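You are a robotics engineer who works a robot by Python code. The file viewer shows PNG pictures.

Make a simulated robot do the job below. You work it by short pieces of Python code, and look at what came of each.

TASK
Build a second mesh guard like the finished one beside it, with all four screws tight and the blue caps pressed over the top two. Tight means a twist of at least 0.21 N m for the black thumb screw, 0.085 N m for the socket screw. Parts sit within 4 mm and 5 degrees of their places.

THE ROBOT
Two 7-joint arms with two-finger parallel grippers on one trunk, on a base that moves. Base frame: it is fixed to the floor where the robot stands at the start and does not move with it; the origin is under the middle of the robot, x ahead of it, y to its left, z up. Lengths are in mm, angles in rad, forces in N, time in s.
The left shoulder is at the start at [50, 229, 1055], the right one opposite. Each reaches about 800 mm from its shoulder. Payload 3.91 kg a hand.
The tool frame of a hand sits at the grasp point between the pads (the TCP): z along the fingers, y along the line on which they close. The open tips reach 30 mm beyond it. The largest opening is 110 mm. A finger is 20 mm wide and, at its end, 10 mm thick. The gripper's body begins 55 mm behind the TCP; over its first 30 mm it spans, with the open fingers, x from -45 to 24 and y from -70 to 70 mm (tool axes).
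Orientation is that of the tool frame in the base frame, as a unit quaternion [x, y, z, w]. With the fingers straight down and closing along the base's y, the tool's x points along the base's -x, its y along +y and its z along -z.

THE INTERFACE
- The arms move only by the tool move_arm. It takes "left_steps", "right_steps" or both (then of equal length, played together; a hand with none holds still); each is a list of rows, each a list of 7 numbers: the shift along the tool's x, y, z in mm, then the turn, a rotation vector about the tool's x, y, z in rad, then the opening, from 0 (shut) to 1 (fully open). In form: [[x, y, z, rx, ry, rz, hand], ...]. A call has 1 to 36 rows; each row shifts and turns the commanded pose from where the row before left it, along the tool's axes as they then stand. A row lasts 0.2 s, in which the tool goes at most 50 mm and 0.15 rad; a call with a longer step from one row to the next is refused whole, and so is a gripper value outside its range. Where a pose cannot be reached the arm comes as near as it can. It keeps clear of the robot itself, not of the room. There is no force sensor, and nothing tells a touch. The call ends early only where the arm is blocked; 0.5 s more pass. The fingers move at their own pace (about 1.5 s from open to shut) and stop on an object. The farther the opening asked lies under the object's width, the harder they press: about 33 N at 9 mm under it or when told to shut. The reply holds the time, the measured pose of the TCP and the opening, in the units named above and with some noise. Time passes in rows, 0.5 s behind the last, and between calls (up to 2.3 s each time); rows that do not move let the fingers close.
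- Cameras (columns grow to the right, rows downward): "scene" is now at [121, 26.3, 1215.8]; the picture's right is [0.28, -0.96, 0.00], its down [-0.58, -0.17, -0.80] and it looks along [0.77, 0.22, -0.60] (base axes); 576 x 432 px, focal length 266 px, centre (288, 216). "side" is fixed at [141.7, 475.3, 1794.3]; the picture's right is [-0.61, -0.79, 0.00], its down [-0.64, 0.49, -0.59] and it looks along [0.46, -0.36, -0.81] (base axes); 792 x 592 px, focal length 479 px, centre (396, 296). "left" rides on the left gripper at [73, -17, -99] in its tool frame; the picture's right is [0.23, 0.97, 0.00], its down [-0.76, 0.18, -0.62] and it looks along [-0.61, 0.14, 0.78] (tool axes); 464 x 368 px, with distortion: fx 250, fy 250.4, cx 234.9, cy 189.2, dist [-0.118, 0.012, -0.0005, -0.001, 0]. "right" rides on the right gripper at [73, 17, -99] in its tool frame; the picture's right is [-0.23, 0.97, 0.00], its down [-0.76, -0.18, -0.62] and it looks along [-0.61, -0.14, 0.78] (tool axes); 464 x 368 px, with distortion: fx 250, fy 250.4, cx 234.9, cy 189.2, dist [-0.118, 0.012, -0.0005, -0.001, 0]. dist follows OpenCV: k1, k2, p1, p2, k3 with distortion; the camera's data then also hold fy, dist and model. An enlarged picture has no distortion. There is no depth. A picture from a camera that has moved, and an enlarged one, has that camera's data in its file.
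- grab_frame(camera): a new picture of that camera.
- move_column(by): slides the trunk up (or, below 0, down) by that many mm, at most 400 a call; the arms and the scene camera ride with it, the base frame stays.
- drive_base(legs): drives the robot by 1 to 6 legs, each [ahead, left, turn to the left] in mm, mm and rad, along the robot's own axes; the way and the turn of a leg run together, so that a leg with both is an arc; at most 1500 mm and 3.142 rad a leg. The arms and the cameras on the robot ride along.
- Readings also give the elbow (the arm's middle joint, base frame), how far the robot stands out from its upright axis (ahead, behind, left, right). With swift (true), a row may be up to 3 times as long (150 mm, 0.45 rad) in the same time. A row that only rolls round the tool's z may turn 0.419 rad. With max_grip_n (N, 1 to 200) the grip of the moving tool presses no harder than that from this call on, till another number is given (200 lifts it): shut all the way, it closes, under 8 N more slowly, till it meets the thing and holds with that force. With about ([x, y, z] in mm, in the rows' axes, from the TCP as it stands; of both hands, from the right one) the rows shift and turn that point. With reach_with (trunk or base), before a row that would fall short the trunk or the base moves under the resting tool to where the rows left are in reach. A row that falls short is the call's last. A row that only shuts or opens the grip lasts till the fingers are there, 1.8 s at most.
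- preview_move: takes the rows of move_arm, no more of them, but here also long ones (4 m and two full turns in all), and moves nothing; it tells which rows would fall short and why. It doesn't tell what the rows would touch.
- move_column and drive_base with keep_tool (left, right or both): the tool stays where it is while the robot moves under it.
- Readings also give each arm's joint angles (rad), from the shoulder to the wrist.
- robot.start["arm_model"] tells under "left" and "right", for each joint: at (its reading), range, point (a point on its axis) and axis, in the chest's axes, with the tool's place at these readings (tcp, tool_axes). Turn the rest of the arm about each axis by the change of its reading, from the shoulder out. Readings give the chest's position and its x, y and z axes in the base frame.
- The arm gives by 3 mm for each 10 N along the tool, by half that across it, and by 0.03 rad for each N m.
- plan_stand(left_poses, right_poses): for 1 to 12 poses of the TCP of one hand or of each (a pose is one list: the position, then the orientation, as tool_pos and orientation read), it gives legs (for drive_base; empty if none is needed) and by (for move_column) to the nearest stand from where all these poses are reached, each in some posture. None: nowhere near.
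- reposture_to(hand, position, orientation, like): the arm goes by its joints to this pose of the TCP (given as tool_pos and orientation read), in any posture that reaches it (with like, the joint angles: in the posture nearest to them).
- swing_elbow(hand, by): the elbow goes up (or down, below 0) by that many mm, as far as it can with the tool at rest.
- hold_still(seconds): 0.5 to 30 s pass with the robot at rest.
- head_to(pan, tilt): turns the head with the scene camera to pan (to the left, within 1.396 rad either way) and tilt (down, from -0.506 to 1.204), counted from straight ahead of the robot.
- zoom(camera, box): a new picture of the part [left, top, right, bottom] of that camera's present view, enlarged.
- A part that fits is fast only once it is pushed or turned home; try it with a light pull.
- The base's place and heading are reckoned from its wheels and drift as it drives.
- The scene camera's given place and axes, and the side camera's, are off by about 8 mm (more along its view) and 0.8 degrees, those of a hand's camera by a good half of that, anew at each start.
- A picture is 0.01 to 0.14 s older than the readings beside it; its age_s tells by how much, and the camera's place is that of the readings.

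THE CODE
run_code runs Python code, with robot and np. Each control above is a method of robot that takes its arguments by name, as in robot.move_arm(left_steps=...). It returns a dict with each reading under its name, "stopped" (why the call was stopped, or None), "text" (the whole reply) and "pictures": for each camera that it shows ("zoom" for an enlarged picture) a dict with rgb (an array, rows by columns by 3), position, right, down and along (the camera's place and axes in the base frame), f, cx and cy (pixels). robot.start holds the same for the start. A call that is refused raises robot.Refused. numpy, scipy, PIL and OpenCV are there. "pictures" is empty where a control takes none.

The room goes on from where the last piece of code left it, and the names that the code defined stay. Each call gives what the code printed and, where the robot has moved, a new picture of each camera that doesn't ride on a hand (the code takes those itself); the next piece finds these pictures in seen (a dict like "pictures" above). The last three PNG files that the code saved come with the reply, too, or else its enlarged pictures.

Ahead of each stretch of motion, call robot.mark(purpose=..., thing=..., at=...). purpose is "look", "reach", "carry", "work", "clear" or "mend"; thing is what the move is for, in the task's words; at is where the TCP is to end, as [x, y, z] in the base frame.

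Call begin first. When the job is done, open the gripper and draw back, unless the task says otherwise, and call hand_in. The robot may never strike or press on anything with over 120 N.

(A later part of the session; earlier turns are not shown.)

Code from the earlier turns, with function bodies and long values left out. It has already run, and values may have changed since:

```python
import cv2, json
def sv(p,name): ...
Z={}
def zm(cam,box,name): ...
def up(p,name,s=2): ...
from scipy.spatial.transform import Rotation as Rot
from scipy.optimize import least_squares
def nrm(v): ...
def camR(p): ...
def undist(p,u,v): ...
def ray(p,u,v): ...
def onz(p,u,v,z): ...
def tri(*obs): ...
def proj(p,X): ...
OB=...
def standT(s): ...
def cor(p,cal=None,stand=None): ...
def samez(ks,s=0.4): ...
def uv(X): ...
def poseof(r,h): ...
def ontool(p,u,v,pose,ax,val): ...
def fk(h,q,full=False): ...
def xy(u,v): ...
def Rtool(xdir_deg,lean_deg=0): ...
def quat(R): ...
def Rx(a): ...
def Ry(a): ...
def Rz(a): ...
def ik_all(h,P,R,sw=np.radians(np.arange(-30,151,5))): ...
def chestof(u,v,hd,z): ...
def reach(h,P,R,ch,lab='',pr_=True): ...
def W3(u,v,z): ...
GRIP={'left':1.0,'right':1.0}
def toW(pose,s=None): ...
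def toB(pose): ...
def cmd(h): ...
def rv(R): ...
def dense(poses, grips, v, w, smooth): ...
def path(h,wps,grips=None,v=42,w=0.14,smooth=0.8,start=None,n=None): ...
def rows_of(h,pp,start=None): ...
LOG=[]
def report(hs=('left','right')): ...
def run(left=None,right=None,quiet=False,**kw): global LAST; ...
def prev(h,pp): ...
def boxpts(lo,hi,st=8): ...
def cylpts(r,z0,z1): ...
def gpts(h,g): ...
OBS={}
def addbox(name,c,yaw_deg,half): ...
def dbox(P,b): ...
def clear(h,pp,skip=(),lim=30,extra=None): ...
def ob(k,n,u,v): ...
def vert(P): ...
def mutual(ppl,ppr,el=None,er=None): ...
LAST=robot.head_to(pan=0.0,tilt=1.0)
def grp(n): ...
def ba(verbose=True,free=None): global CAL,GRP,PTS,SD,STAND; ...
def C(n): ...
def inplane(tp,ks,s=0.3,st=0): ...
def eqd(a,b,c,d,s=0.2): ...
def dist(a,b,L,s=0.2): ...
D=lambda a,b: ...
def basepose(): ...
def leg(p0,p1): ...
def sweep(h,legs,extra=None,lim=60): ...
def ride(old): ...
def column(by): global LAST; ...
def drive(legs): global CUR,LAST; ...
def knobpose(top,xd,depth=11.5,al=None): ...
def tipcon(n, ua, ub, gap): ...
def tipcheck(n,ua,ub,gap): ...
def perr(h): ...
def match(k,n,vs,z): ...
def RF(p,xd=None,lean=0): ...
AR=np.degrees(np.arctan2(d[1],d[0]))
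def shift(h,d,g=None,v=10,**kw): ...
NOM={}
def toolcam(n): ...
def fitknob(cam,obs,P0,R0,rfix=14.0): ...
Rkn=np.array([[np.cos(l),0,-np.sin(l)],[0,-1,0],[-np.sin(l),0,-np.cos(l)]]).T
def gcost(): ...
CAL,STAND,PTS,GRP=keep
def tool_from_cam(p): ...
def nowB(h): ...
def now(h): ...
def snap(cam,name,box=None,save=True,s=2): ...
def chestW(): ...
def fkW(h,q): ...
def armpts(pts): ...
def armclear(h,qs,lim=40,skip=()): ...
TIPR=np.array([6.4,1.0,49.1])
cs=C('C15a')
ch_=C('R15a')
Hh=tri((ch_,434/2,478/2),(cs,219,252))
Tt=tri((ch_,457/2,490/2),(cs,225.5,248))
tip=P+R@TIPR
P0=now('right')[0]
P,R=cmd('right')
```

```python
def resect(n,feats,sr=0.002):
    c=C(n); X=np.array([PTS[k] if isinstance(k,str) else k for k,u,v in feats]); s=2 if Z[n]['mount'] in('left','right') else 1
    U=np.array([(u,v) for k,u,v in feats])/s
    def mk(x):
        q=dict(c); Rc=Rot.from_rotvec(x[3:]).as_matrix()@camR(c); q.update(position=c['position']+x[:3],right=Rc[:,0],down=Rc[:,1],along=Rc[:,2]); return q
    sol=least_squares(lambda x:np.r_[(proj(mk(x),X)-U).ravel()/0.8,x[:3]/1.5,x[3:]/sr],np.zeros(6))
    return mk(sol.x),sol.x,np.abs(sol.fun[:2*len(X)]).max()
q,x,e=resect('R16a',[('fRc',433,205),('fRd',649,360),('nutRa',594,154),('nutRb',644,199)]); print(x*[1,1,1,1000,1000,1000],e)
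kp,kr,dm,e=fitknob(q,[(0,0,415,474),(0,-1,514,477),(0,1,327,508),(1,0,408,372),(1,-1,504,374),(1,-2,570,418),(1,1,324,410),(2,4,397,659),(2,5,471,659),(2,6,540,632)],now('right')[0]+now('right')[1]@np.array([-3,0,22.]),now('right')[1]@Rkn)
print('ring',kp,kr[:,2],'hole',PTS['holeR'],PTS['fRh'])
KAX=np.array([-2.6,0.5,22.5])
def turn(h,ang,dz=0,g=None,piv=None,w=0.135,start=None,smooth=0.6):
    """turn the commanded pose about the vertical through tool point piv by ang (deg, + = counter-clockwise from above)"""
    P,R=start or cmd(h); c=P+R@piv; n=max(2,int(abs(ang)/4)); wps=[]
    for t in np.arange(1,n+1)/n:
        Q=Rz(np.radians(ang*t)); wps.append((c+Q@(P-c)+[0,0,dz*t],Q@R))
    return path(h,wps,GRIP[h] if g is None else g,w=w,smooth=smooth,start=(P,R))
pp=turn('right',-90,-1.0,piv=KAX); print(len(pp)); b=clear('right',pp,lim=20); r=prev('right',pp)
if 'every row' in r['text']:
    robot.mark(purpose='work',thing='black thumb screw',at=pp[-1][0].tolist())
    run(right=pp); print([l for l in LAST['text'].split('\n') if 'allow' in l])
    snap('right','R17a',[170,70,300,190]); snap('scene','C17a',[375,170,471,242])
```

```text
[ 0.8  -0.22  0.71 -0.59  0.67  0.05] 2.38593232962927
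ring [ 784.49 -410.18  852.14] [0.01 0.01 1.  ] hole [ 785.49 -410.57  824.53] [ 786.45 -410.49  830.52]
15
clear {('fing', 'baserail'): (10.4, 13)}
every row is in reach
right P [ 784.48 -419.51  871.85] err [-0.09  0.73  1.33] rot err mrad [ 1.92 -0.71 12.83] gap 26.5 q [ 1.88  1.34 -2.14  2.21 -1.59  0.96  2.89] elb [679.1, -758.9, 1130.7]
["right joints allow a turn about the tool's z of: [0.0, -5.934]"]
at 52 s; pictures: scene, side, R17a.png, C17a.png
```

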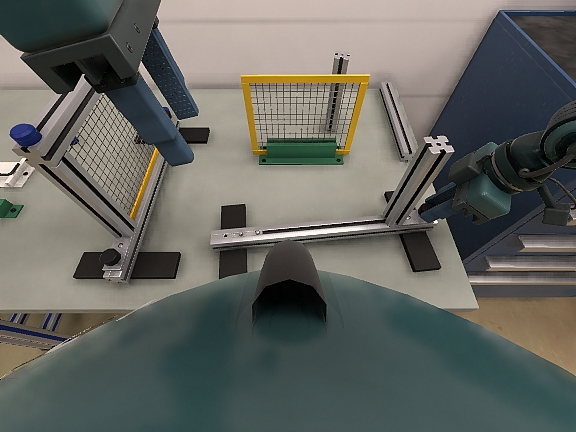

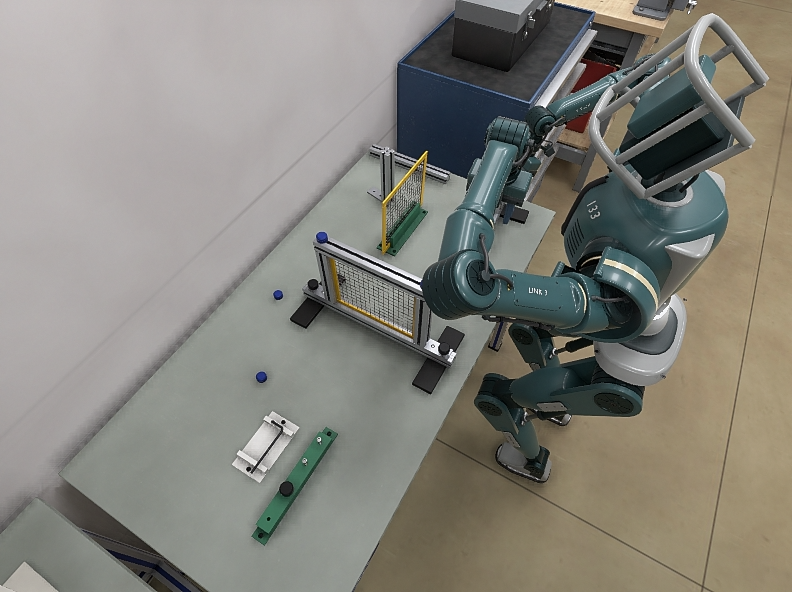

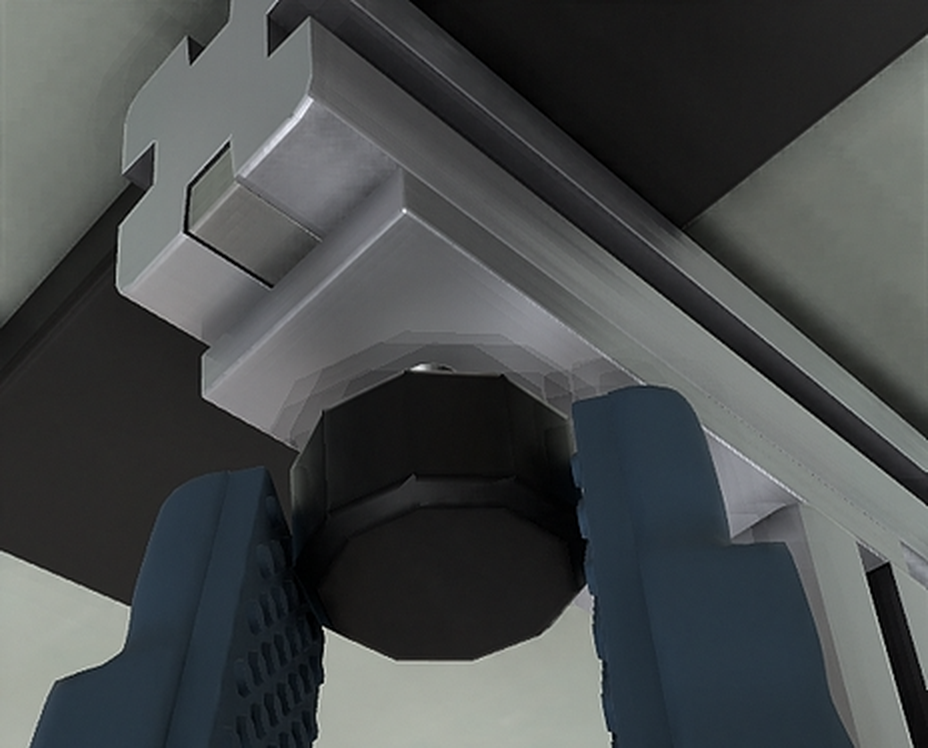

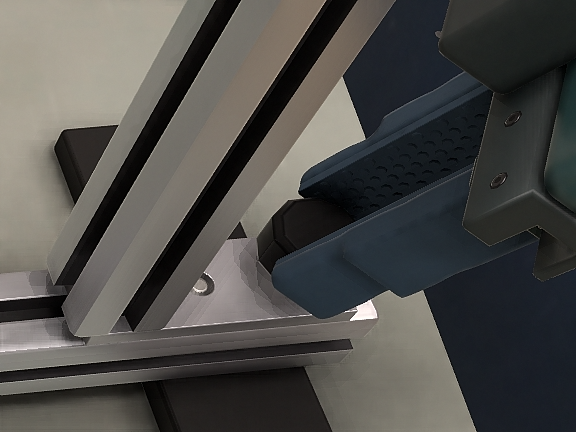

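```python
ob('fRc','R16a',433,205); ob('fRd','R16a',649,360); ob('nutRa','R16a',594,154); ob('nutRb','R16a',644,199); OB['fRc']=list(dict.fromkeys(OB['fRc']))
ob('fRc','R17a',203,394); ob('fRd','R17a',405,209); ob('nutRa','R17a',192,229); ob('nutRb','R17a',238,180)
ba(False)
ko=[(0,0,415,474),(0,-1,514,477),(0,1,327,508),(1,0,408,372),(1,-1,504,374),(1,-2,570,418),(1,1,324,410),(2,4,397,659),(2,5,471,659),(2,6,540,632)]
for n,f in [('R16a',[('fRc',433,205),('fRd',649,360),('nutRa',594,154),('nutRb',644,199)]),('R17a',[('fRc',203,394),('fRd',405,209),('nutRa',192,229),('nutRb',238,180)])]:
    q,x,e=resect(n,f); tp=toW(Z[n]['tool']); kp,kr,dm,e2=fitknob(q,ko,tp[0]+tp[1]@np.array([-3,0,22.]),tp[1]@Rkn)
    print(n,x[:3],e,'ring',kp,kr[:,2],'over foot',kp[2]-PTS['fRh'][2],'G',GRP[grp(n)]*[1,1,1,1e3,1e3,1e3])
print(PTS['holeR'],PTS['fRh'],PTS['thNear'][2]-PTS['gfc1'][2])
print(LAST['text'])
```

```text
R16a [ 0.42 -0.04  0.4 ] 1.483818497327789 ring [ 783.87 -409.99  852.43] [0.01 0.01 1.  ] over foot 21.860714396755725 G [ 0.2   0.04 -0.07 -0.1   0.35  0.21]
R17a [-0.06 -0.22  0.2 ] 1.046432475236525 ring [ 785.65 -408.93  852.25] [ 0.01 -0.01  1.  ] over foot 21.682616033156933 G [-0.39 -0.03 -0.09  0.04 -0.59 -0.25]
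[ 784.88 -410.48  824.65] [ 785.62 -410.24  830.57] 19.350843761657416
time_s: 52.2
left_tool_pos: [587.7, -119.2, 1111.2]
left_orientation: [0.859, -0.505, 0.076, 0.041]
left_finger_gap: 49.9
left_joint angles: [2.25, 0.738, -1.606, 2.159, -0.922, 1.47, -0.026]
left_elbow: [406.7, 157.4, 1266.3]
right_tool_pos: [792.6, -420.5, 874.0]
right_orientation: [-0.661, 0.728, 0.121, 0.133]
right_finger_gap: 26.5
right_joint angles: [1.88, 1.34, -2.143, 2.213, -1.588, 0.962, 2.892]
right_elbow: [679.1, -758.9, 1130.7]
right joints allow a turn about the tool's z of: [0.0, -5.934]
trunk travel left (down, up): [-335.0, 168.0]
robot x, y, heading: [349.7, -324.4, 0.401]
stands out: [421.0, 295.0, 482.0, 594.0]
chest position: [348.9, -324.6, 1114.0]
chest axes: [[0.9215, 0.3883, 0.0009], [-0.3883, 0.9215, -0.0004], [-0.001, 0.0, 1.0]]
head pan, tilt: [0.0, 1.0]
at 52 s; pictures: none, as the robot has not moved
```

```python
P,R=cmd('right'); PIVR=P+R@KAX; print('pivot cmd',PIVR)
run(right=[(P+[0,0,2.5],R,0.0),(P+[0,0,5.0],R,0.0)])
snap('right','R18a',[170,70,300,190])
def feat_track(n0,n1,pts,win=22):
    a=cv2.cvtColor(Z[n0]['rgb'],cv2.COLOR_RGB2GRAY); b=cv2.cvtColor(Z[n1]['rgb'],cv2.COLOR_RGB2GRAY)
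    s=2 if Z[n0]['mount'] in('left','right') else 1; out=[]
    for u,v in pts:
        x,y=int(round(u/s)),int(round(v/s)); t=a[max(0,y-win):y+win,max(0,x-win):x+win]
        x0,y0=max(0,x-win-30),max(0,y-win-30); m=cv2.matchTemplate(b[y0:y+win+30,x0:x+win+30],t,cv2.TM_CCOEFF_NORMED)
        j,i=np.unravel_index(m.argmax(),m.shape); dx=dy=0
        if 0<i<m.shape[1]-1 and 0<j<m.shape[0]-1:
            dx=0.5*(m[j,i-1]-m[j,i+1])/(m[j,i-1]-2*m[j,i]+m[j,i+1]); dy=0.5*(m[j-1,i]-m[j+1,i])/(m[j-1,i]-2*m[j,i]+m[j+1,i])
        out.append((s*(x0+i+dx-max(0,x-win)),s*(y0+j+dy-max(0,y-win)),m.max()))
    return np.array(out)
print(feat_track('R17a','R18a',[(405,209),(238,180),(203,394),(415,474)]))
```

```text
pivot cmd [ 784.78 -410.32  850.36]
right P [ 784.06 -419.88  872.36] err [-0.08  0.74 -3.16] rot err mrad [-1.41  1.12 10.5 ] gap 26.5 q [ 1.88  1.34 -2.14  2.22 -1.59  0.97  2.9 ] elb [679.1, -758.9, 1130.7]
[[-0.55 -0.07  0.98]
 [-0.08 -0.01  0.98]
 [-0.14  0.31  1.  ]
 [-0.1  -0.12  0.99]]
at 53 s; pictures: scene, side, R18a.png
```

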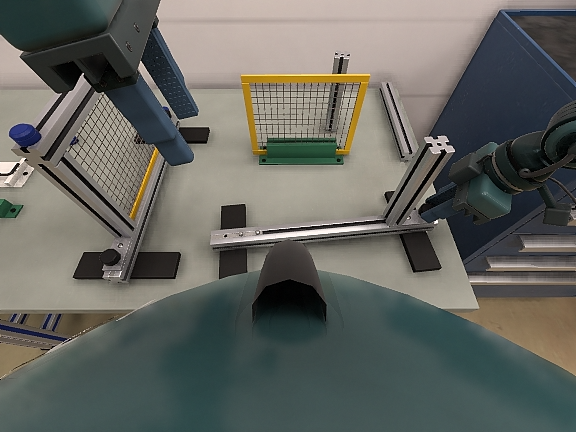

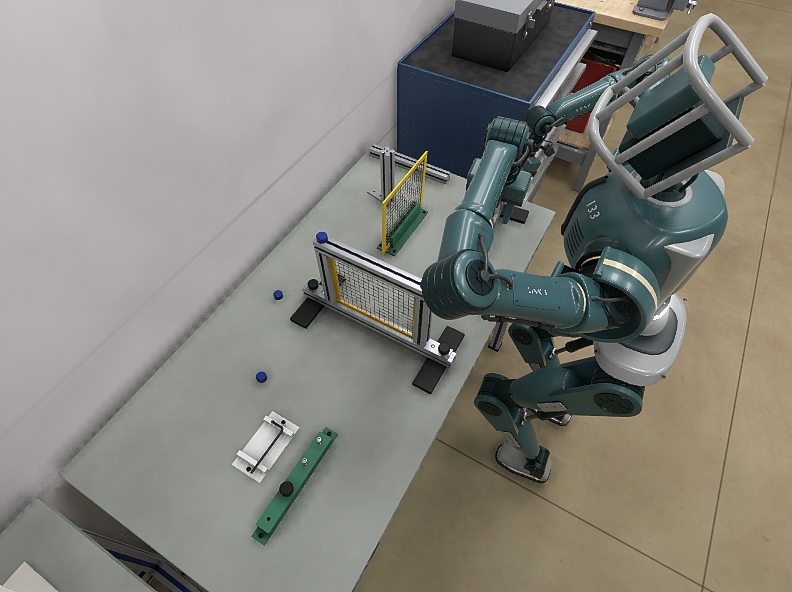

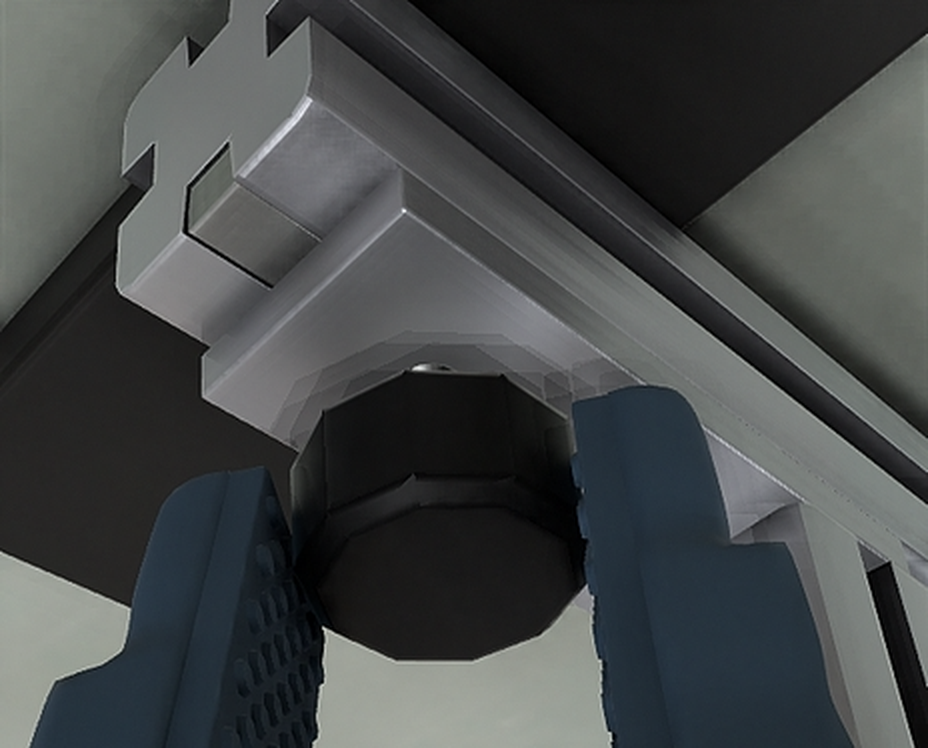

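```python
OBS['postR'][0][:]=[*(PIVR[:2]-58*np.array([np.cos(np.radians(AR)),np.sin(np.radians(AR))])),PTS['holeR'][2]+93]
for n in ('baserail','footL','footR'): pass
OBS['baserail'][0][2]=PTS['holeR'][2]+6-22
KAX2=np.array([-1.5,0.5,21.5])
def kpose(piv,xd,al,kax=None):
    R=Rtool(xd,al); return np.array(piv)-R@(KAX2 if kax is None else kax),R
ch=chestW()
for al in (24,28,32):
    for d in (73,78):
        P,R=kpose([*PIVR[:2],848],AR+d,al); print(al,d,end=' '); clear('right',[(P,R,0.34)],lim=22)
    for d in (73,-35): reach('right',*kpose([*PIVR[:2],850],AR+d,al),ch,'%d %d'%(al,d))
```

```text
24 73 clear {('rail', 'postR'): (9.4, 0), ('fing', 'baserail'): (4.9, 0), ('fing', 'postR'): (11.5, 0)}
24 78 clear {('rail', 'postR'): (5.6, 0), ('fing', 'baserail'): (4.9, 0), ('fing', 'postR'): (10.7, 0)}
24 73 right L=419  | q6+1 sw 70..140 q7 1.0..0.7 q@110 [ 1.8  0.9 -2.1  1.8 -1.1  1.4  0.9] | q6-1 sw 70..140 q7 -2.1..-2.5 q@110 [ 1.8  0.9 -2.1  1.8  2.  -1.4 -2.2]
24 -35 right L=308  | q6+1 sw 29..150 q7 2.6..2.1 q@95 [ 1.4  1.4 -1.6  2.2 -1.6  1.   2.9] | q6-1 sw 29..150 q7 -0.6..-1.0 q@95 [ 1.4  1.4 -1.6  2.2  1.5 -1.  -0.3]
28 73 clear {('rail', 'postR'): (14.6, 0), ('fing', 'baserail'): (4.4, 0), ('fing', 'postR'): (11.7, 0)}
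28 78 clear {('rail', 'postR'): (10.7, 0), ('fing', 'baserail'): (4.4, 0), ('fing', 'postR'): (11.1, 0)}
28 73 right L=433  | q6+1 sw 70..135 q7 1.0..0.7 q@105 [ 1.7  0.9 -2.   1.7 -1.1  1.5  0.9] | q6-1 sw 70..135 q7 -2.1..-2.5 q@105 [ 1.7  0.9 -2.   1.7  2.  -1.5 -2.2]
28 -35 right L=307  | q6+1 sw 25..150 q7 2.5..1.7 q@90 [ 0.7  1.4 -0.9  2.2 -1.6  1.   2.8] | q6-1 sw 25..145 q7 -0.6..-1.0 q@90 [ 0.7  1.4 -0.9  2.2  1.5 -1.  -0.3]
32 73 clear {('rail', 'postR'): (19.9, 0), ('fing', 'baserail'): (4.1, 0), ('fing', 'postR'): (11.7, 0)}
32 78 clear {('rail', 'postR'): (16.0, 0), ('fing', 'baserail'): (4.1, 0), ('fing', 'postR'): (11.4, 0)}
32 73 right L=446  | q6+1 sw 75..135 q7 1.0..0.6 q@110 [ 1.7  0.8 -2.1  1.6 -1.   1.5  0.8] | q6-1 sw 75..135 q7 -2.1..-2.5 q@110 [ 1.7  0.8 -2.1  1.6  2.1 -1.5 -2.3]
32 -35 right L=308  | q6+1 sw 20..150 q7 2.4..1.2 q@90 [ 0.4  1.4 -0.7  2.2 -1.6  0.9  2.7] | q6-1 sw 20..150 q7 -0.7..-2.0 q@85 [ 0.2  1.4 -0.4  2.2  1.5 -1.  -0.4]
at 53 s; pictures: none, as the robot has not moved
```

```python
def arc(h,piv,x0,x1,al0,al1,z0,z1,g,start=None,kax0=None,kax1=None,w=0.145):
    n=max(2,int(abs(x1-x0)/4)); k0=KAX2 if kax0 is None else kax0; k1=KAX2 if kax1 is None else kax1
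    wps=[kpose([piv[0],piv[1],z0+(z1-z0)*t],x0+(x1-x0)*t,al0+(al1-al0)*t,k0+(k1-k0)*t) for t in np.arange(1,n+1)/n]
    G=GRIP[h]; GRIP[h]=g; pp=path(h,wps,g,w=w,smooth=0.45,start=start); GRIP[h]=G; return pp
def stroke(h,piv,xa,xb,al,z,dz,gopen=0.335,gshut=0.2,al0=None,kax0=None,x0=None):
    P,R=cmd(h); k0=KAX2 if kax0 is None else kax0; z0=(P+R@k0)[2]
    x0=xb if x0 is None else x0
    pp=[(P,R,gopen)]+arc(h,piv,x0,xa,al0 or al,al,z0,z,gopen,kax0=k0)
    pp.append((*pp[-1][:2],gshut))
    pp+=arc(h,piv,xa,xb,al,al,z,z-dz,gshut,start=pp[-1][:2]); return pp
def yawerr(h): return 1000*rv(now(h)[1]@cmd(h)[1].T)[2], 1000*rv(toW(poseof(LAST,h))[1]@cmd(h)[1].T)[2]
ZK=852.6
pp=stroke('right',PIVR,AR+73,AR-35,28,ZK,0.5,al0=20.5,kax0=KAX); print(len(pp),max(np.linalg.norm(r[3:6]) for r in rows_of('right',pp)[0]))
b=clear('right',pp,lim=14); r=prev('right',pp)
if 'every row' in r['text']:
    robot.mark(purpose='work',thing='black thumb screw',at=pp[-1][0].tolist())
    run(right=pp); print(yawerr('right'))
    snap('right','R19a',[170,70,300,190]); snap('scene','C19a',[375,170,471,242])
```

```text
34 0.13716147200745785
clear {('fing', 'baserail'): (8.5, 33), ('fing', 'postR'): (11.9, 15)}
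every row is in reach
right P [ 783.77 -422.64  869.23] err [-0.26 -0.92 -1.15] rot err mrad [-2.55  5.48  7.7 ] gap 26.4 q [ 1.8   1.43 -2.1   2.21 -1.55  0.85  2.78] elb [661.2, -773.4, 1116.9]
(np.float64(7.7001049619721575), np.float64(9.563987520298912))
at 61 s; pictures: scene, side, R19a.png, C19a.png
```

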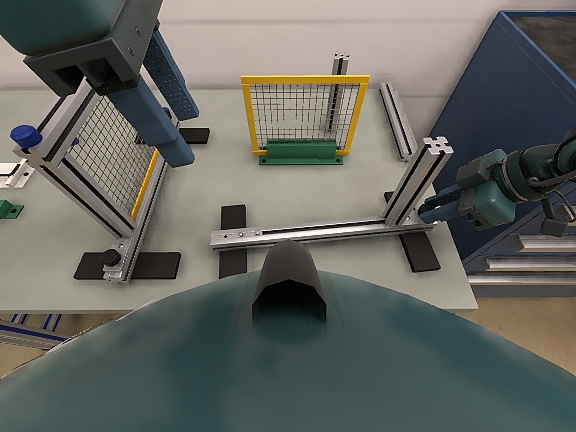

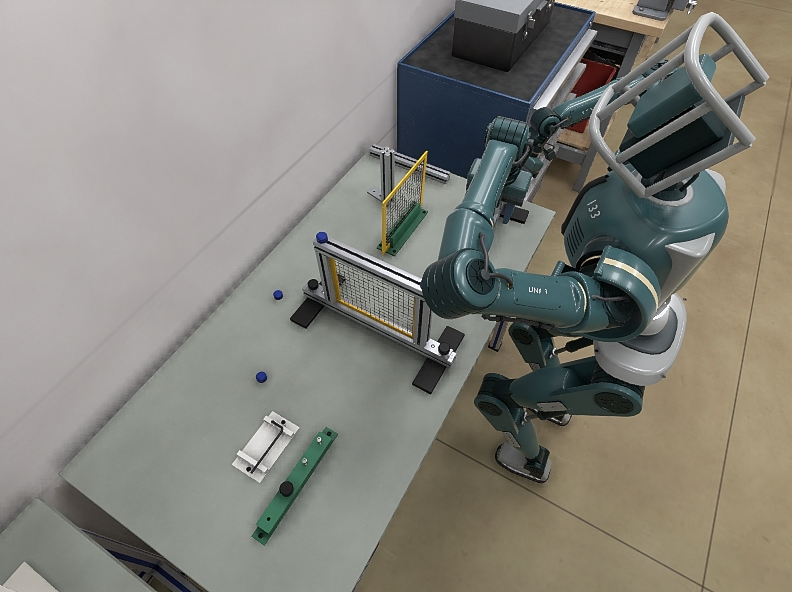

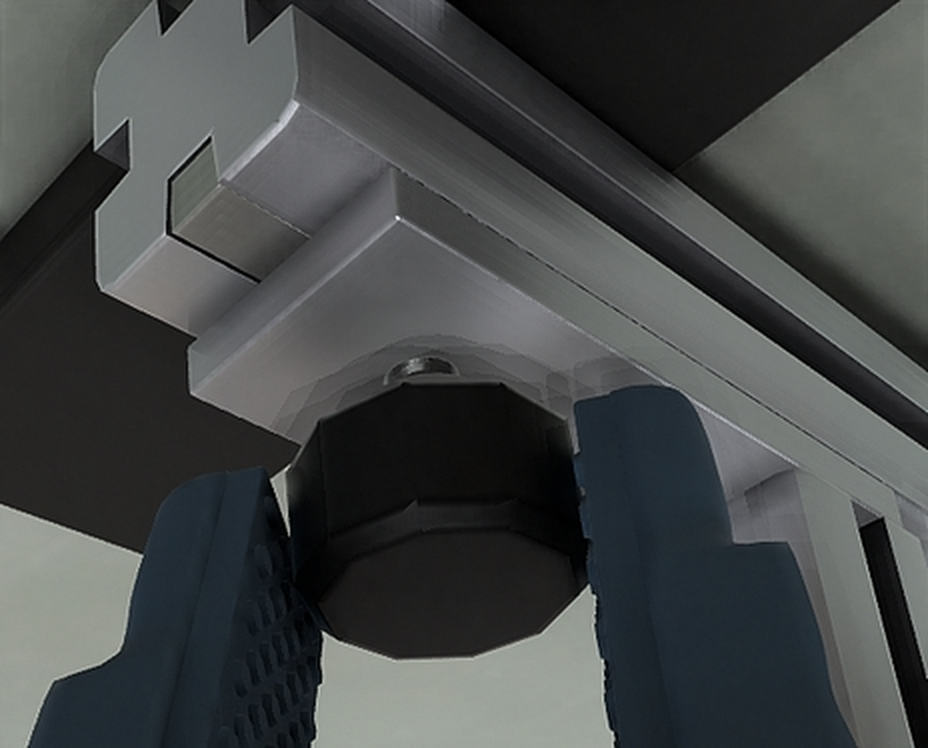

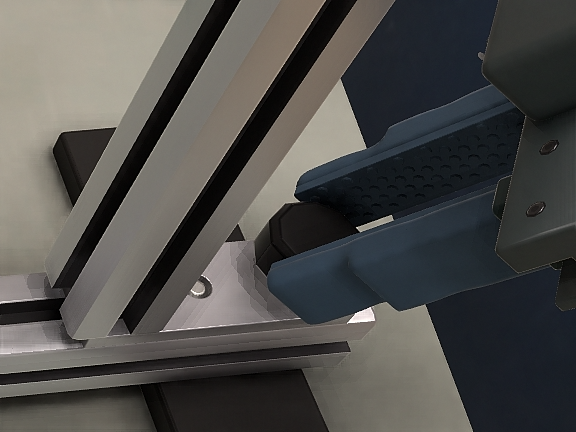

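```python
def knobh(n,f,ko,al,zf):
    q,x,e=resect(n,f); tp=toW(Z[n]['tool']); l=np.radians(al); Rk0=np.array([[np.cos(l),0,-np.sin(l)],[0,-1,0],[-np.sin(l),0,-np.cos(l)]]).T
    kp,kr,dm,e2=fitknob(q,ko,tp[0]+tp[1]@np.array([-3,0,22.]),tp[1]@Rk0)
    print(n,'res',x[:3],round(e,1),round(e2,1),'ring',kp,kr[:,2],'over foot %.2f'%(kp[2]-zf),'vertex az',np.degrees(np.arctan2(kr[1,0],kr[0,0]))); return kp,q
f19=[('fRc',190,392),('fRd',398,218),('nutRa',172,232),('nutRb',219,183)]
kp,q=knobh('R19a',f19,[(0,0,417,502),(0,-1,516,501),(0,1,326,531),(1,0,403,383),(1,-1,501,383),(1,-2,569,419),(1,1,321,421),(1,2,286,474),(2,4,397,658),(2,5,472,657),(2,6,540,633)],28,PTS['fRh'][2])
for n,q_,uv_ in [('R19a',q,(403,383)),('R17a',resect('R17a',[('fRc',203,394),('fRd',405,209),('nutRa',192,229),('nutRb',238,180)])[0],(408,372))]:
    # bottom ring vertex 0 on the circle of radius 14 about the hole axis
    o,d=ray(q_,uv_[0]/2,uv_[1]/2); t=np.linspace(100,170,7001); X=o+np.outer(t,d); r=np.linalg.norm(X[:,:2]-PTS['holeR'][:2],axis=1); i=np.argmax(r<14); print(n,X[i],X[i][2]-PTS['fRh'][2])
```

```text
R19a res [ 0.51  0.63 -0.34] 1.8 1.8 ring [ 785.7  -408.61  852.  ] [ 0.01 -0.01  1.  ] over foot 21.43 vertex az -96.77805684275538
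R19a [ 783.36 -424.39  841.35] 10.78064976548876
R17a [ 783.31 -424.39  842.02] 11.444406068417152
at 61 s; pictures: none, as the robot has not moved
```

```python
NS={'right':2}
def knob_check(h,ref,name,fpts,kpts,zf,al):
    snap(h,name,[170,70,300,190] if h=='right' else [164,70,294,190])
    tf=feat_track(ref,name,[p[1:] for p in fpts]); tk=feat_track(ref,name,[p[2:] for p in kpts],win=14)
    f=[(p[0],p[1]+t[0],p[2]+t[1]) for p,t in zip(fpts,tf)]; k=[(p[0],p[1],p[2]+t[0],p[3]+t[1]) for p,t in zip(kpts,tk)]
    print('match',tf[:,2].min().round(2),tk[:,2].round(2),end=' ')
    return knobh(name,f,k,al,zf)[0][2]-zf,tk
k19=[(0,0,417,502),(0,-1,516,501),(1,0,403,383),(1,-1,501,383),(1,1,321,421),(1,-2,569,419),(2,4,397,658),(2,5,472,657)]
print(knob_check('right','R19a','Rchk',f19,k19,PTS['fRh'][2],28)[0])
ZK=852.6-0.3
for i in range(4):
    pp=stroke('right',PIVR,AR+73,AR-35,28,ZK,0.4)
    run(right=pp,quiet=True); NS['right']+=1
    if LAST['stopped']: break
    ye=yawerr('right'); print(NS['right'],'lag',np.round(ye,1),'gap',LAST['right_finger_gap'],'err',perr('right'),'q7',LAST['right_joint angles'][6])
    hgt,tk=knob_check('right','R19a','Rchk',f19,k19,PTS['fRh'][2],28)
    ZK=852.6+(hgt-21.43)
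    if ye[0]>14 or LAST['right_finger_gap']>26.9 or np.abs(tk[:2,0]).max()>12: break
```

```text
match 1.0 [0.99 0.98 1.   1.   1.   1.   1.   1.  ] Rchk res [ 0.51  0.63 -0.34] 1.8 0.7 ring [ 785.78 -408.03  851.75] [ 0.01 -0.01  1.  ] over foot 21.18 vertex az -96.71356171454005
21.175449527625574
3 lag [7.  7.2] gap 26.4 err [-0.35 -0.48 -1.84] q7 2.784
match 0.95 [0.96 0.91 0.92 1.   0.98 0.88 1.   1.  ] Rchk res [0.68 1.56 0.27] 2.2 1.3 ring [ 785.76 -407.97  851.37] [ 0.01 -0.02  1.  ] over foot 20.80 vertex az -96.69607436966585
4 lag [9.5 8.9] gap 26.4 err [-0.29 -0.14 -1.41] q7 2.784
match 0.94 [0.98 0.91 0.91 1.   0.97 0.84 1.   1.  ] Rchk res [0.53 1.28 0.42] 2.0 1.1 ring [ 785.66 -408.22  851.33] [ 0.01 -0.02  1.  ] over foot 20.76 vertex az -96.34906234404883
5 lag [4.2 4.4] gap 26.4 err [-1.59  0.58 -2.44] q7 2.796
match 0.93 [0.98 0.89 0.86 0.99 0.97 0.82 0.99 1.  ] Rchk res [1.77 0.86 1.18] 1.6 1.3 ring [ 785.85 -407.81  850.73] [ 0.02 -0.02  1.  ] over foot 20.16 vertex az -96.35100034574663
6 lag [9.8 8.2] gap 26.4 err [-0.04 -1.01 -0.78] q7 2.787
match 0.92 [0.97 0.92 0.85 1.   0.97 0.89 0.99 0.99] Rchk res [ 0.25  1.79 -0.61] 1.3 1.0 ring [ 785.55 -408.76  851.1 ] [ 0.01 -0.01  1.  ] over foot 20.53 vertex az -95.67353145878822
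at 93 s; pictures: scene, side, Rchk.png
```

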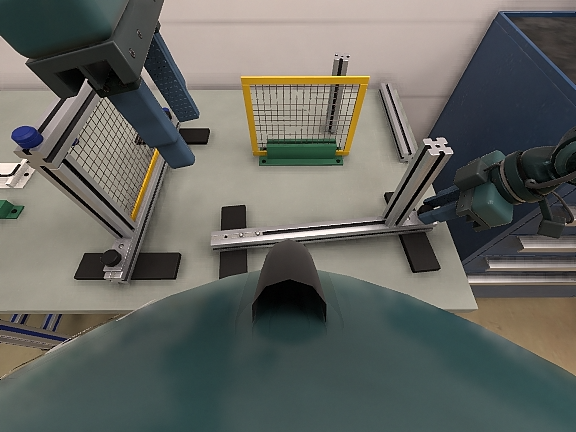

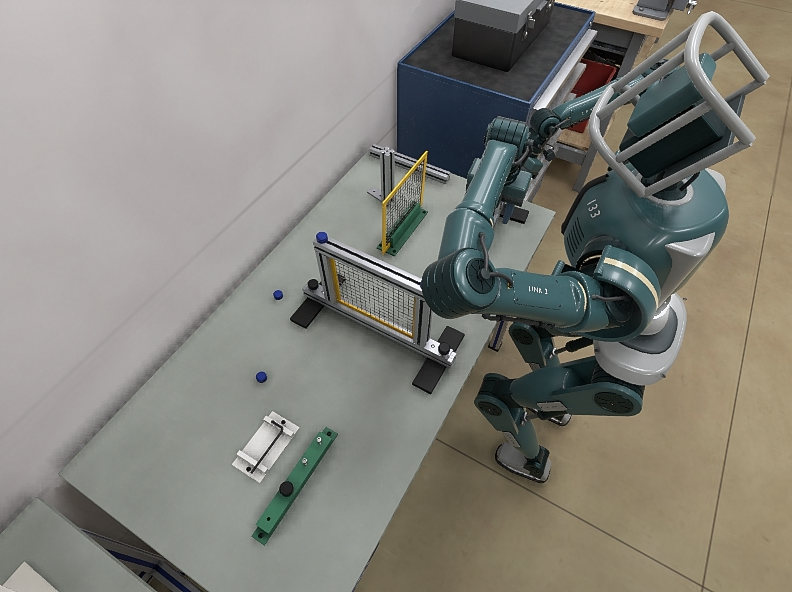

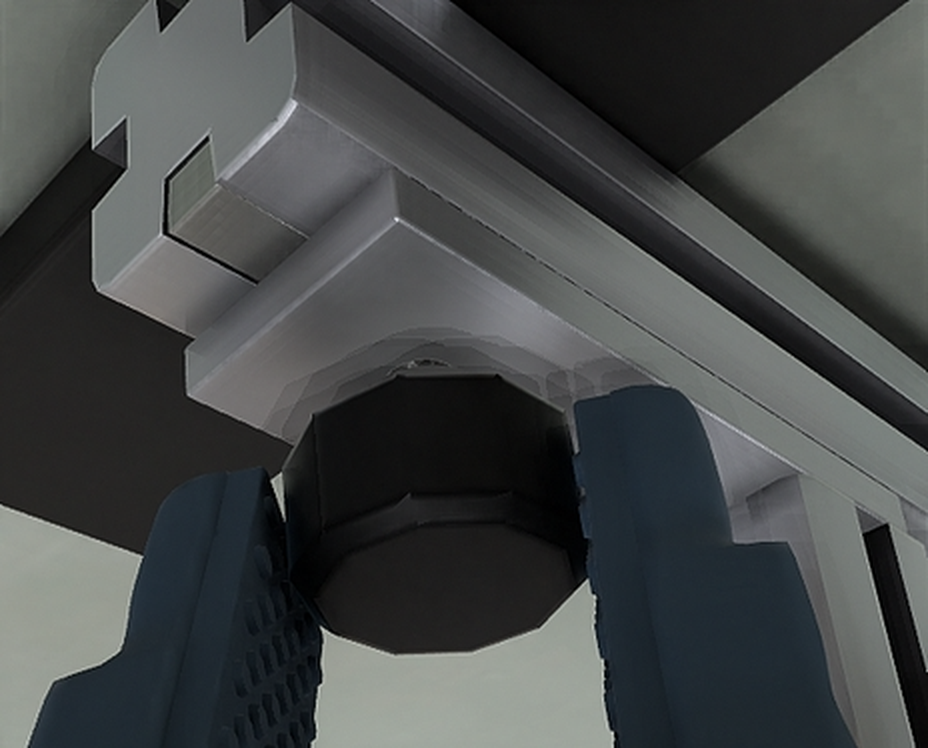

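```python
q19=resect('R19a',f19)[0]; kp0=np.array([785.7,-408.6,852.])
v0=kp0+14*np.array([np.cos(np.radians(-96.7)),np.sin(np.radians(-96.7)),0])-[0,0,11.8]
print('px per mm',2*(proj(q19,v0+[0,0,-1])-proj(q19,v0)),2*(proj(q19,PTS['fRd']+[0,0,-1])-proj(q19,PTS['fRd'])))
print(feat_track('R19a','Rchk',[p[1:] for p in f19])); print(feat_track('R19a','Rchk',[p[2:] for p in k19],win=14))
snap('side','S20',[462,170,542,230]); snap('scene','C20',[395,185,467,239])
```

```text
px per mm [[-1.1  -9.34]] [[-1.13 -9.16]]
[[-2.83  2.18  0.99]
 [-1.01  0.47  0.92]
 [-3.24 -0.24  0.94]
 [-1.45 -1.3   0.94]]
[[-6.67 -6.74  0.97]
 [-2.85 -7.54  0.92]
 [-6.   -6.45  0.85]
 [-3.51 -8.33  1.  ]
 [-3.67 -7.17  0.97]
 [-0.51 -5.38  0.89]
 [-5.13 -5.74  0.99]
 [ 1.99 -5.68  0.99]]
at 93 s; pictures: S20.png, C20.png
```

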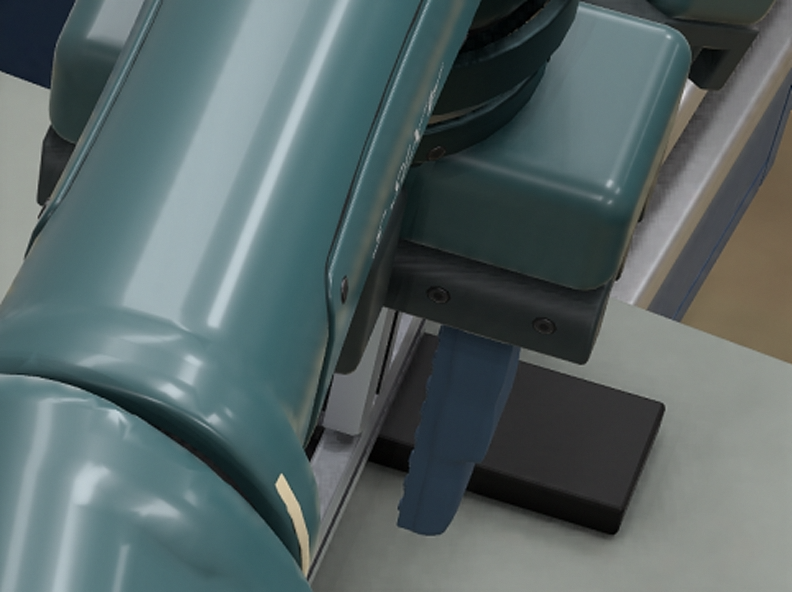

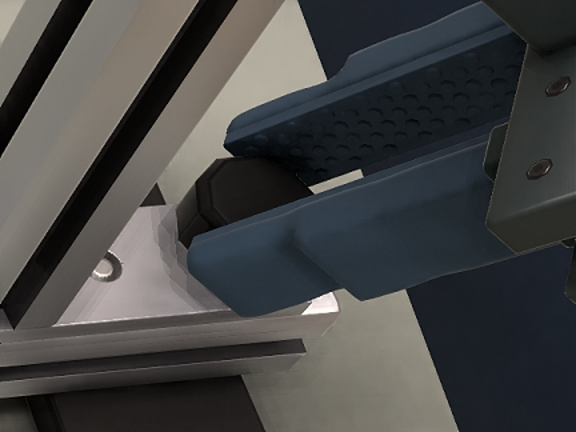

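```python
def knob_rel(h,ref,name,fpts,kpts,box,ppm):
    snap(h,name,box)
    tf=feat_track(ref,name,[p[1:] for p in fpts]); tk=feat_track(ref,name,[p[2:] for p in kpts],win=14)
    dz=(np.median(tk[:,1])-np.median(tf[:,1]))/ppm; du=np.median(tk[:4,0])-np.median(tf[:,0])
    return dz,du,tk[:,2].min()
BOXR=[170,70,300,190]
ZK=852.6-0.9-0.2
for i in range(7):
    pp=stroke('right',PIVR,AR+73,AR-35,28,ZK,0.3)
    run(right=pp,quiet=True); NS['right']+=1
    if LAST['stopped']: break
    ye=yawerr('right'); dz,du,mq=knob_rel('right','R19a','Rchk',f19,k19,BOXR,9.3)
    print(NS['right'],'lag',np.round(ye,1),'gap',LAST['right_finger_gap'],'err',perr('right'),'q7',LAST['right_joint angles'][6],'dz %.2f du %.1f m %.2f'%(dz,du,mq))
    ZK=852.6+dz-0.2
    if ye[0]>15 or LAST['right_finger_gap']>26.9 or abs(du)>12: break
```

```text
7 lag [13.4 13. ] gap 26.4 err [-0.63 -0.14 -0.23] q7 2.777 dz -1.11 du -7.1 m 0.79
8 lag [ 9.6 12.7] gap 26.4 err [-0.01  0.16 -0.92] q7 2.777 dz -1.29 du -8.7 m 0.79
9 lag [10.1  9.5] gap 26.4 err [-0.46 -0.7   0.65] q7 2.786 dz -1.51 du -11.5 m 0.78
10 lag [10.  10.3] gap 26.5 err [-0.4  -0.51  0.93] q7 2.782 dz -1.70 du -16.2 m 0.78
at 124 s; pictures: scene, side, Rchk.png
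```

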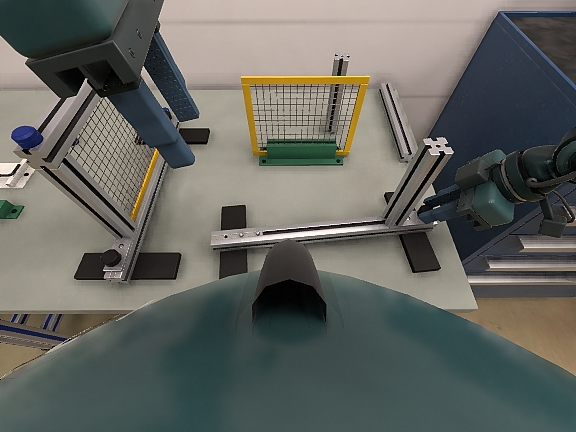

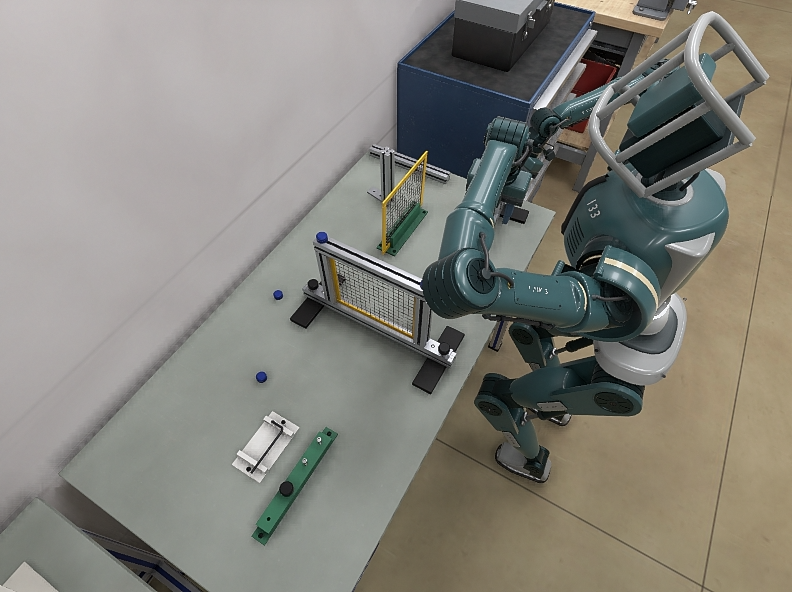

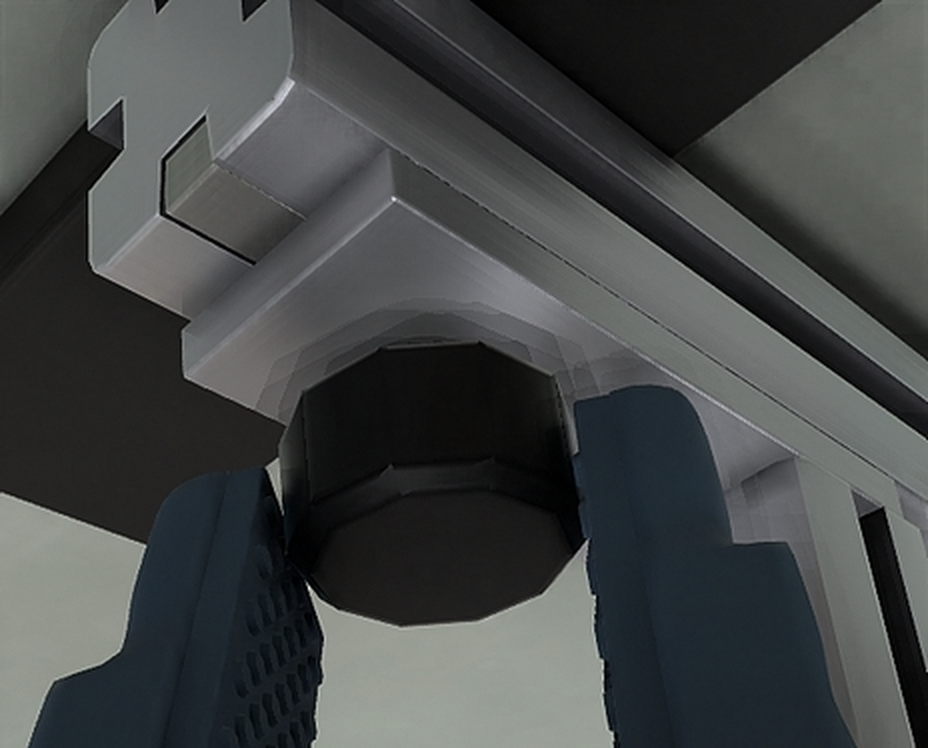

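```python
f=[('fRc',184,375),('fRd',394,199),('nutRa',166,215),('nutRb',215,164)]
kp,q=knobh('Rchk',f,[(0,0,394,465),(0,-1,493,460),(0,1,311,502),(1,0,385,347),(1,-1,480,343),(1,-2,555,375),(1,1,305,391),(2,4,401,626),(2,5,476,621),(2,6,544,593),(2,3,339,609)],28,PTS['fRh'][2])
qq=dict(q,mount='right'); 
def tool_of(q,h):
    Rc=camR(q)@Rot.from_rotvec(-CAL[h][3:]).as_matrix(); R=Rc@NOM[h][1].T; return np.array(q['position'])-Rc@CAL[h][:3]-R@NOM[h][0],R
P,R=tool_of(q,'right'); print('true tool',P,'cmd',cmd('right')[0],'knob in tool',R.T@(kp-P))
P,R=tool_of(q19,'right'); print('R19 tool',P,'knob in tool',R.T@(kp0-P))
print(ZK,cmd('right')[0]+cmd('right')[1]@KAX2); print(LAST['text'])
```

```text
Rchk res [ 0.58  1.27 -0.05] 1.7 1.4 ring [ 785.72 -408.01  849.31] [ 0.01 -0.01  1.  ] over foot 18.74 vertex az -91.05203439417515
true tool [ 784.19 -420.93  869.81] cmd [ 784.03 -421.72  868.87] knob in tool [-1.79 -0.23 24.21]
R19 tool [ 784.27 -421.98  868.95] knob in tool [-3.98 -0.14 21.27]
850.7009758239151 [ 784.78 -410.32  850.59]
time_s: 124.1
left_tool_pos: [588.4, -118.8, 1110.9]
left_orientation: [0.859, -0.505, 0.076, 0.041]
left_finger_gap: 49.9
left_joint angles: [2.257, 0.74, -1.621, 2.164, -0.922, 1.457, -0.03]
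left_elbow: [403.7, 157.5, 1267.6]
right_tool_pos: [792.1, -421.0, 869.9]
right_orientation: [-0.652, 0.718, 0.164, 0.18]
right_finger_gap: 26.5
right_joint angles: [1.806, 1.428, -2.112, 2.217, -1.56, 0.836, 2.782]
right_elbow: [662.6, -774.0, 1121.6]
right joints allow a turn about the tool's z of: [0.175, -5.76]
trunk travel left (down, up): [-335.0, 168.0]
robot x, y, heading: [349.7, -324.4, 0.401]
stands out: [417.0, 295.0, 483.0, 598.0]
chest position: [350.3, -324.1, 1115.9]
chest axes: [[0.9216, 0.3882, -0.0001], [-0.3882, 0.9216, -0.0005], [-0.0001, 0.0005, 1.0]]
head pan, tilt: [0.0, 1.0]
at 124 s; pictures: none, as the robot has not moved
```

```python
Z['R21']=Z['Rchk']; f21=f; k21=[(0,0,394,465),(0,-1,493,460),(1,0,385,347),(1,-1,480,343),(1,1,305,391),(1,-2,555,375),(2,4,401,626),(2,5,476,621)]
ZK=849.3
for i in range(4):
    pp=stroke('right',PIVR,AR+73,AR-35,28,ZK,0.3)
    run(right=pp,quiet=True); NS['right']+=1
    if LAST['stopped']: break
    ye=yawerr('right'); print(NS['right'],'lag',np.round(ye,1),'gap',LAST['right_finger_gap'],'err',perr('right'),'q7',LAST['right_joint angles'][6])
    hgt,tk=knob_check('right','R21','Rchk',f21,k21,PTS['fRh'][2],28)
    ZK-=0.3
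    if ye[0]>16 or LAST['right_finger_gap']>26.9 or np.abs(tk[:2,0]).max()>25: break
```

```text
11 lag [7.9 9.2] gap 26.1 err [-0.51 -2.32  0.14] q7 2.777
match 0.96 [0.88 0.82 0.94 0.96 0.93 0.87 0.98 0.99] Rchk res [0.52 1.34 1.04] 1.8 3.4 ring [ 786.08 -405.09  847.09] [-0.04  0.03  1.  ] over foot 16.52 vertex az -88.07108346773356
12 lag [11.6 11.6] gap 26.1 err [ 0.5  -0.44 -0.01] q7 2.773
match 0.94 [0.89 0.82 0.92 0.96 0.93 0.89 0.98 0.99] Rchk res [-0.19  1.7   1.1 ] 2.0 3.0 ring [ 785.82 -405.84  847.24] [-0.04  0.03  1.  ] over foot 16.67 vertex az -86.32422530008057
13 lag [13.5 16.1] gap 26.1 err [-0.88  0.24  0.75] q7 2.773
match 0.92 [0.88 0.82 0.92 0.97 0.93 0.9  0.98 0.99] Rchk res [ 1.    0.76 -0.1 ] 1.7 10.2 ring [ 784.84 -409.16  849.18] [-0.01  0.04  1.  ] over foot 18.61 vertex az -88.03421181248595
14 lag [9.6 8.9] gap 26.1 err [-0.71 -0.54  1.36] q7 2.777
match 0.92 [0.89 0.8  0.91 0.97 0.93 0.88 0.98 0.99] Rchk res [ 0.83  1.71 -0.3 ] 1.7 13.3 ring [ 782.98 -415.18  854.11] [-0.05  0.11  0.99] over foot 23.54 vertex az -91.90060504599752
at 156 s; pictures: scene, side, Rchk.png
```

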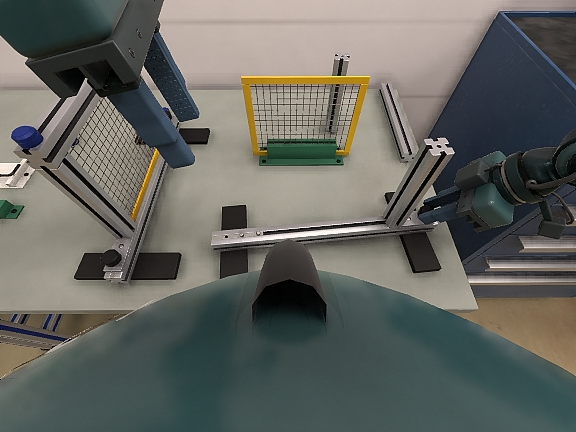

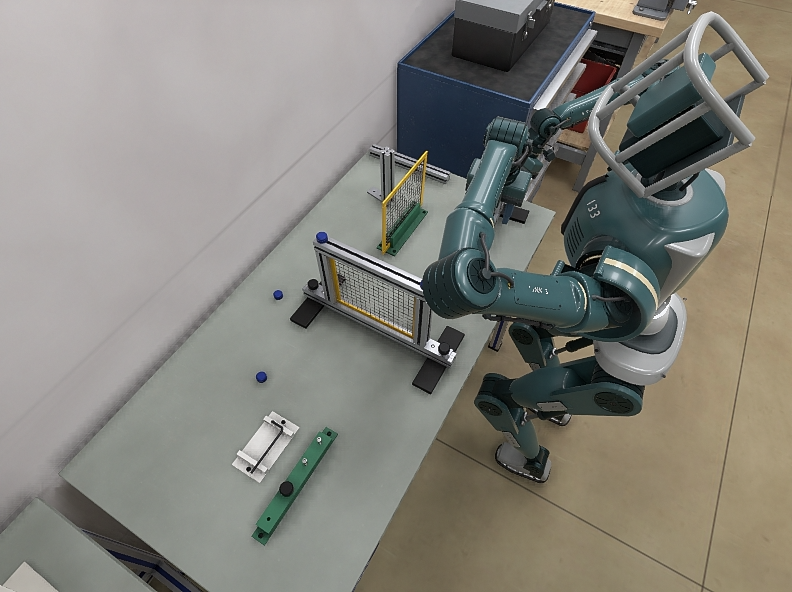

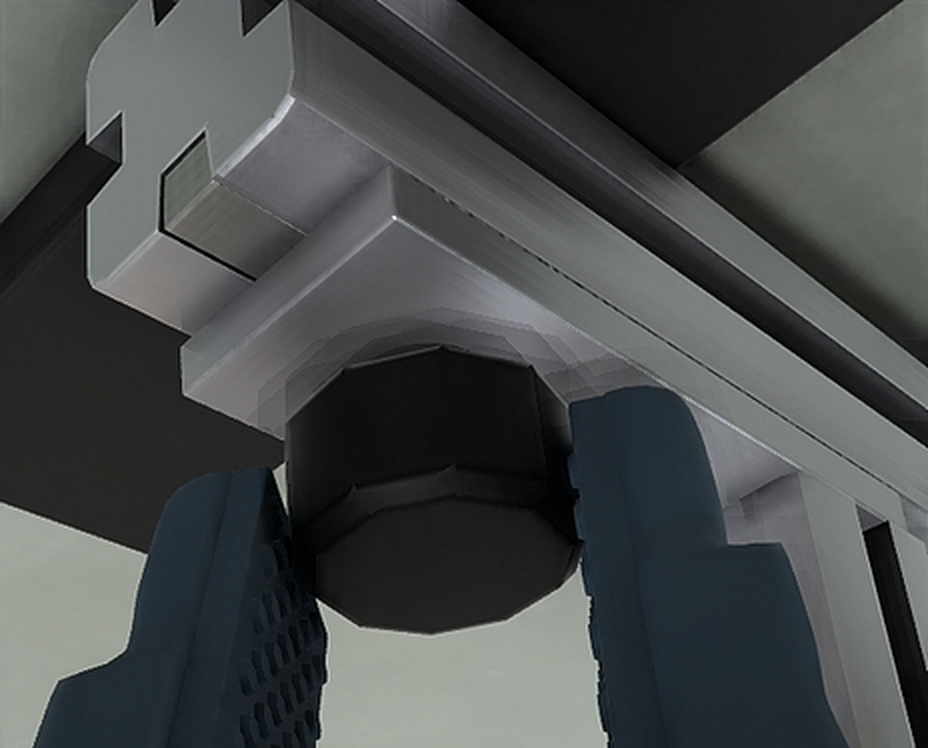

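```python
from scipy.ndimage import map_coordinates, gaussian_filter
def knob_edges(n,q,axis,zf,h0,rng=2.0):
    g=cv2.cvtColor(Z[n]['rgb'],cv2.COLOR_RGB2GRAY).astype(float); g=gaussian_filter(np.log(g+12),0.9); gy,gx=np.gradient(g)
    to=q['position'][:2]-axis[:2]; a0=np.arctan2(to[1],to[0]); best=[]
    t=np.linspace(0,1,12)[1:-1,None]
    for hh in np.arange(h0-rng,h0+rng,0.05):
        for az in np.arange(0,36,0.5):
            A=np.radians(az+36*np.arange(11)); V=np.c_[axis[0]+14*np.cos(A),axis[1]+14*np.sin(A),np.zeros(11)]
            mid=(A[:-1]+np.radians(18)-a0+np.pi)%(2*np.pi)-np.pi; s=0;m=0
            for sel,z,r in((np.abs(mid)<1.0,hh-11.8,1),(np.abs(mid)>2.3,hh+2.07,12.4/14)):
                Vr=V.copy(); Vr[:,:2]=axis[:2]+(V[:,:2]-axis[:2])*r; U=proj(q,Vr+[0,0,zf+z])-0.5
                for i in np.where(sel)[0]:
                    e=U[i+1]-U[i]; nn=np.array([-e[1],e[0]])/np.linalg.norm(e); Pp=U[i]+t*e
                    s+=abs((map_coordinates(gx,Pp[:,::-1].T,order=1)*nn[0]+map_coordinates(gy,Pp[:,::-1].T,order=1)*nn[1]).mean()); m+=1
            best.append((s/m,hh,az))
    return max(best)
AXR=np.array([785.7,-408.4])
for n,f,h0 in [('R19a',f19,21),('R21',f21,19),('Rchk',[('fRc',183,393),('fRd',394,217),('nutRa',164,229),('nutRb',214,179)],18)]:
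    q=resect(n,f)[0]; print(n,np.round(knob_edges(n,q,AXR,PTS['fRh'][2],h0),2))
kp,q=knobh('Rchk',f,[(0,0,455,465),(0,1,353,487),(0,-1,546,486),(1,0,443,346),(1,1,344,368),(1,-1,531,366),(2,5,432,634),(2,4,360,626),(2,6,510,618)],28,PTS['fRh'][2])
print('finished guard', onz(C('C10c'),0,0,0)*0, PTS['thNear'][2]-PTS['gfc1'][2], PTS['thNear'][2]-PTS['gfc2'][2])
```

```text
R19a [ 0.34 20.9  11.5 ]
R21 [ 0.38 18.6  15.5 ]
Rchk [ 0.34 17.45 30.  ]
Rchk res [ 0.87  1.98 -0.46] 1.1 1.5 ring [ 785.53 -408.53  848.61] [ 0.02 -0.01  1.  ] over foot 18.04 vertex az -112.14397834899967
finished guard [0. 0. 0.] 19.350843761657416 19.176561706141342
at 156 s; pictures: none, as the robot has not moved
```

```python
Z['R22']=Z['Rchk']; f22=f
def knob_state(h,ref,fpts,box,axis,zf,h0,name='Kchk'):
    snap(h,name,box); tf=feat_track(ref,name,[p[1:] for p in fpts]); ff=[(p[0],p[1]+t[0],p[2]+t[1]) for p,t in zip(fpts,tf)]
    q=resect(name,ff)[0]; return knob_edges(name,q,axis,zf,h0,1.2)
hprev,azp=17.45,30.0; ZK=848.2
for i in range(4):
    pp=stroke('right',PIVR,AR+73,AR-35,28,ZK,0.3,gshut=0.175)
    run(right=pp,quiet=True); NS['right']+=1
    if LAST['stopped']: break
    ye=yawerr('right'); s,hh,az=knob_state('right','R22',f22,BOXR,AXR,PTS['fRh'][2],hprev-0.2)
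    print(NS['right'],'lag',np.round(ye,1),'gap',LAST['right_finger_gap'],'err',perr('right'),'h %.2f az %.1f slip %.1f score %.2f'%(hh,az,(az-azp)%36,s))
    stop=ye[0]>17 or 6<(az-azp)%36<33 or hh>hprev-0.1
    hprev,azp=hh,az; ZK-=0.3
    if stop: break
```

```text
15 lag [14.4 18.1] gap 25.6 err [-0.54  0.12  0.21] h 17.15 az 29.0 slip 35.0 score 0.31
16 lag [12.1 12. ] gap 25.7 err [ 0.08 -1.25  0.26] h 16.85 az 30.0 slip 1.0 score 0.33
17 lag [ 9.6 11.3] gap 25.7 err [ 0.04 -2.4   0.32] h 16.60 az 29.0 slip 35.0 score 0.34
18 lag [9.9 8.2] gap 25.8 err [-1.67 -6.54  1.82] h 16.75 az 30.0 slip 1.0 score 0.34
at 188 s; pictures: scene, side, Kchk.png
```

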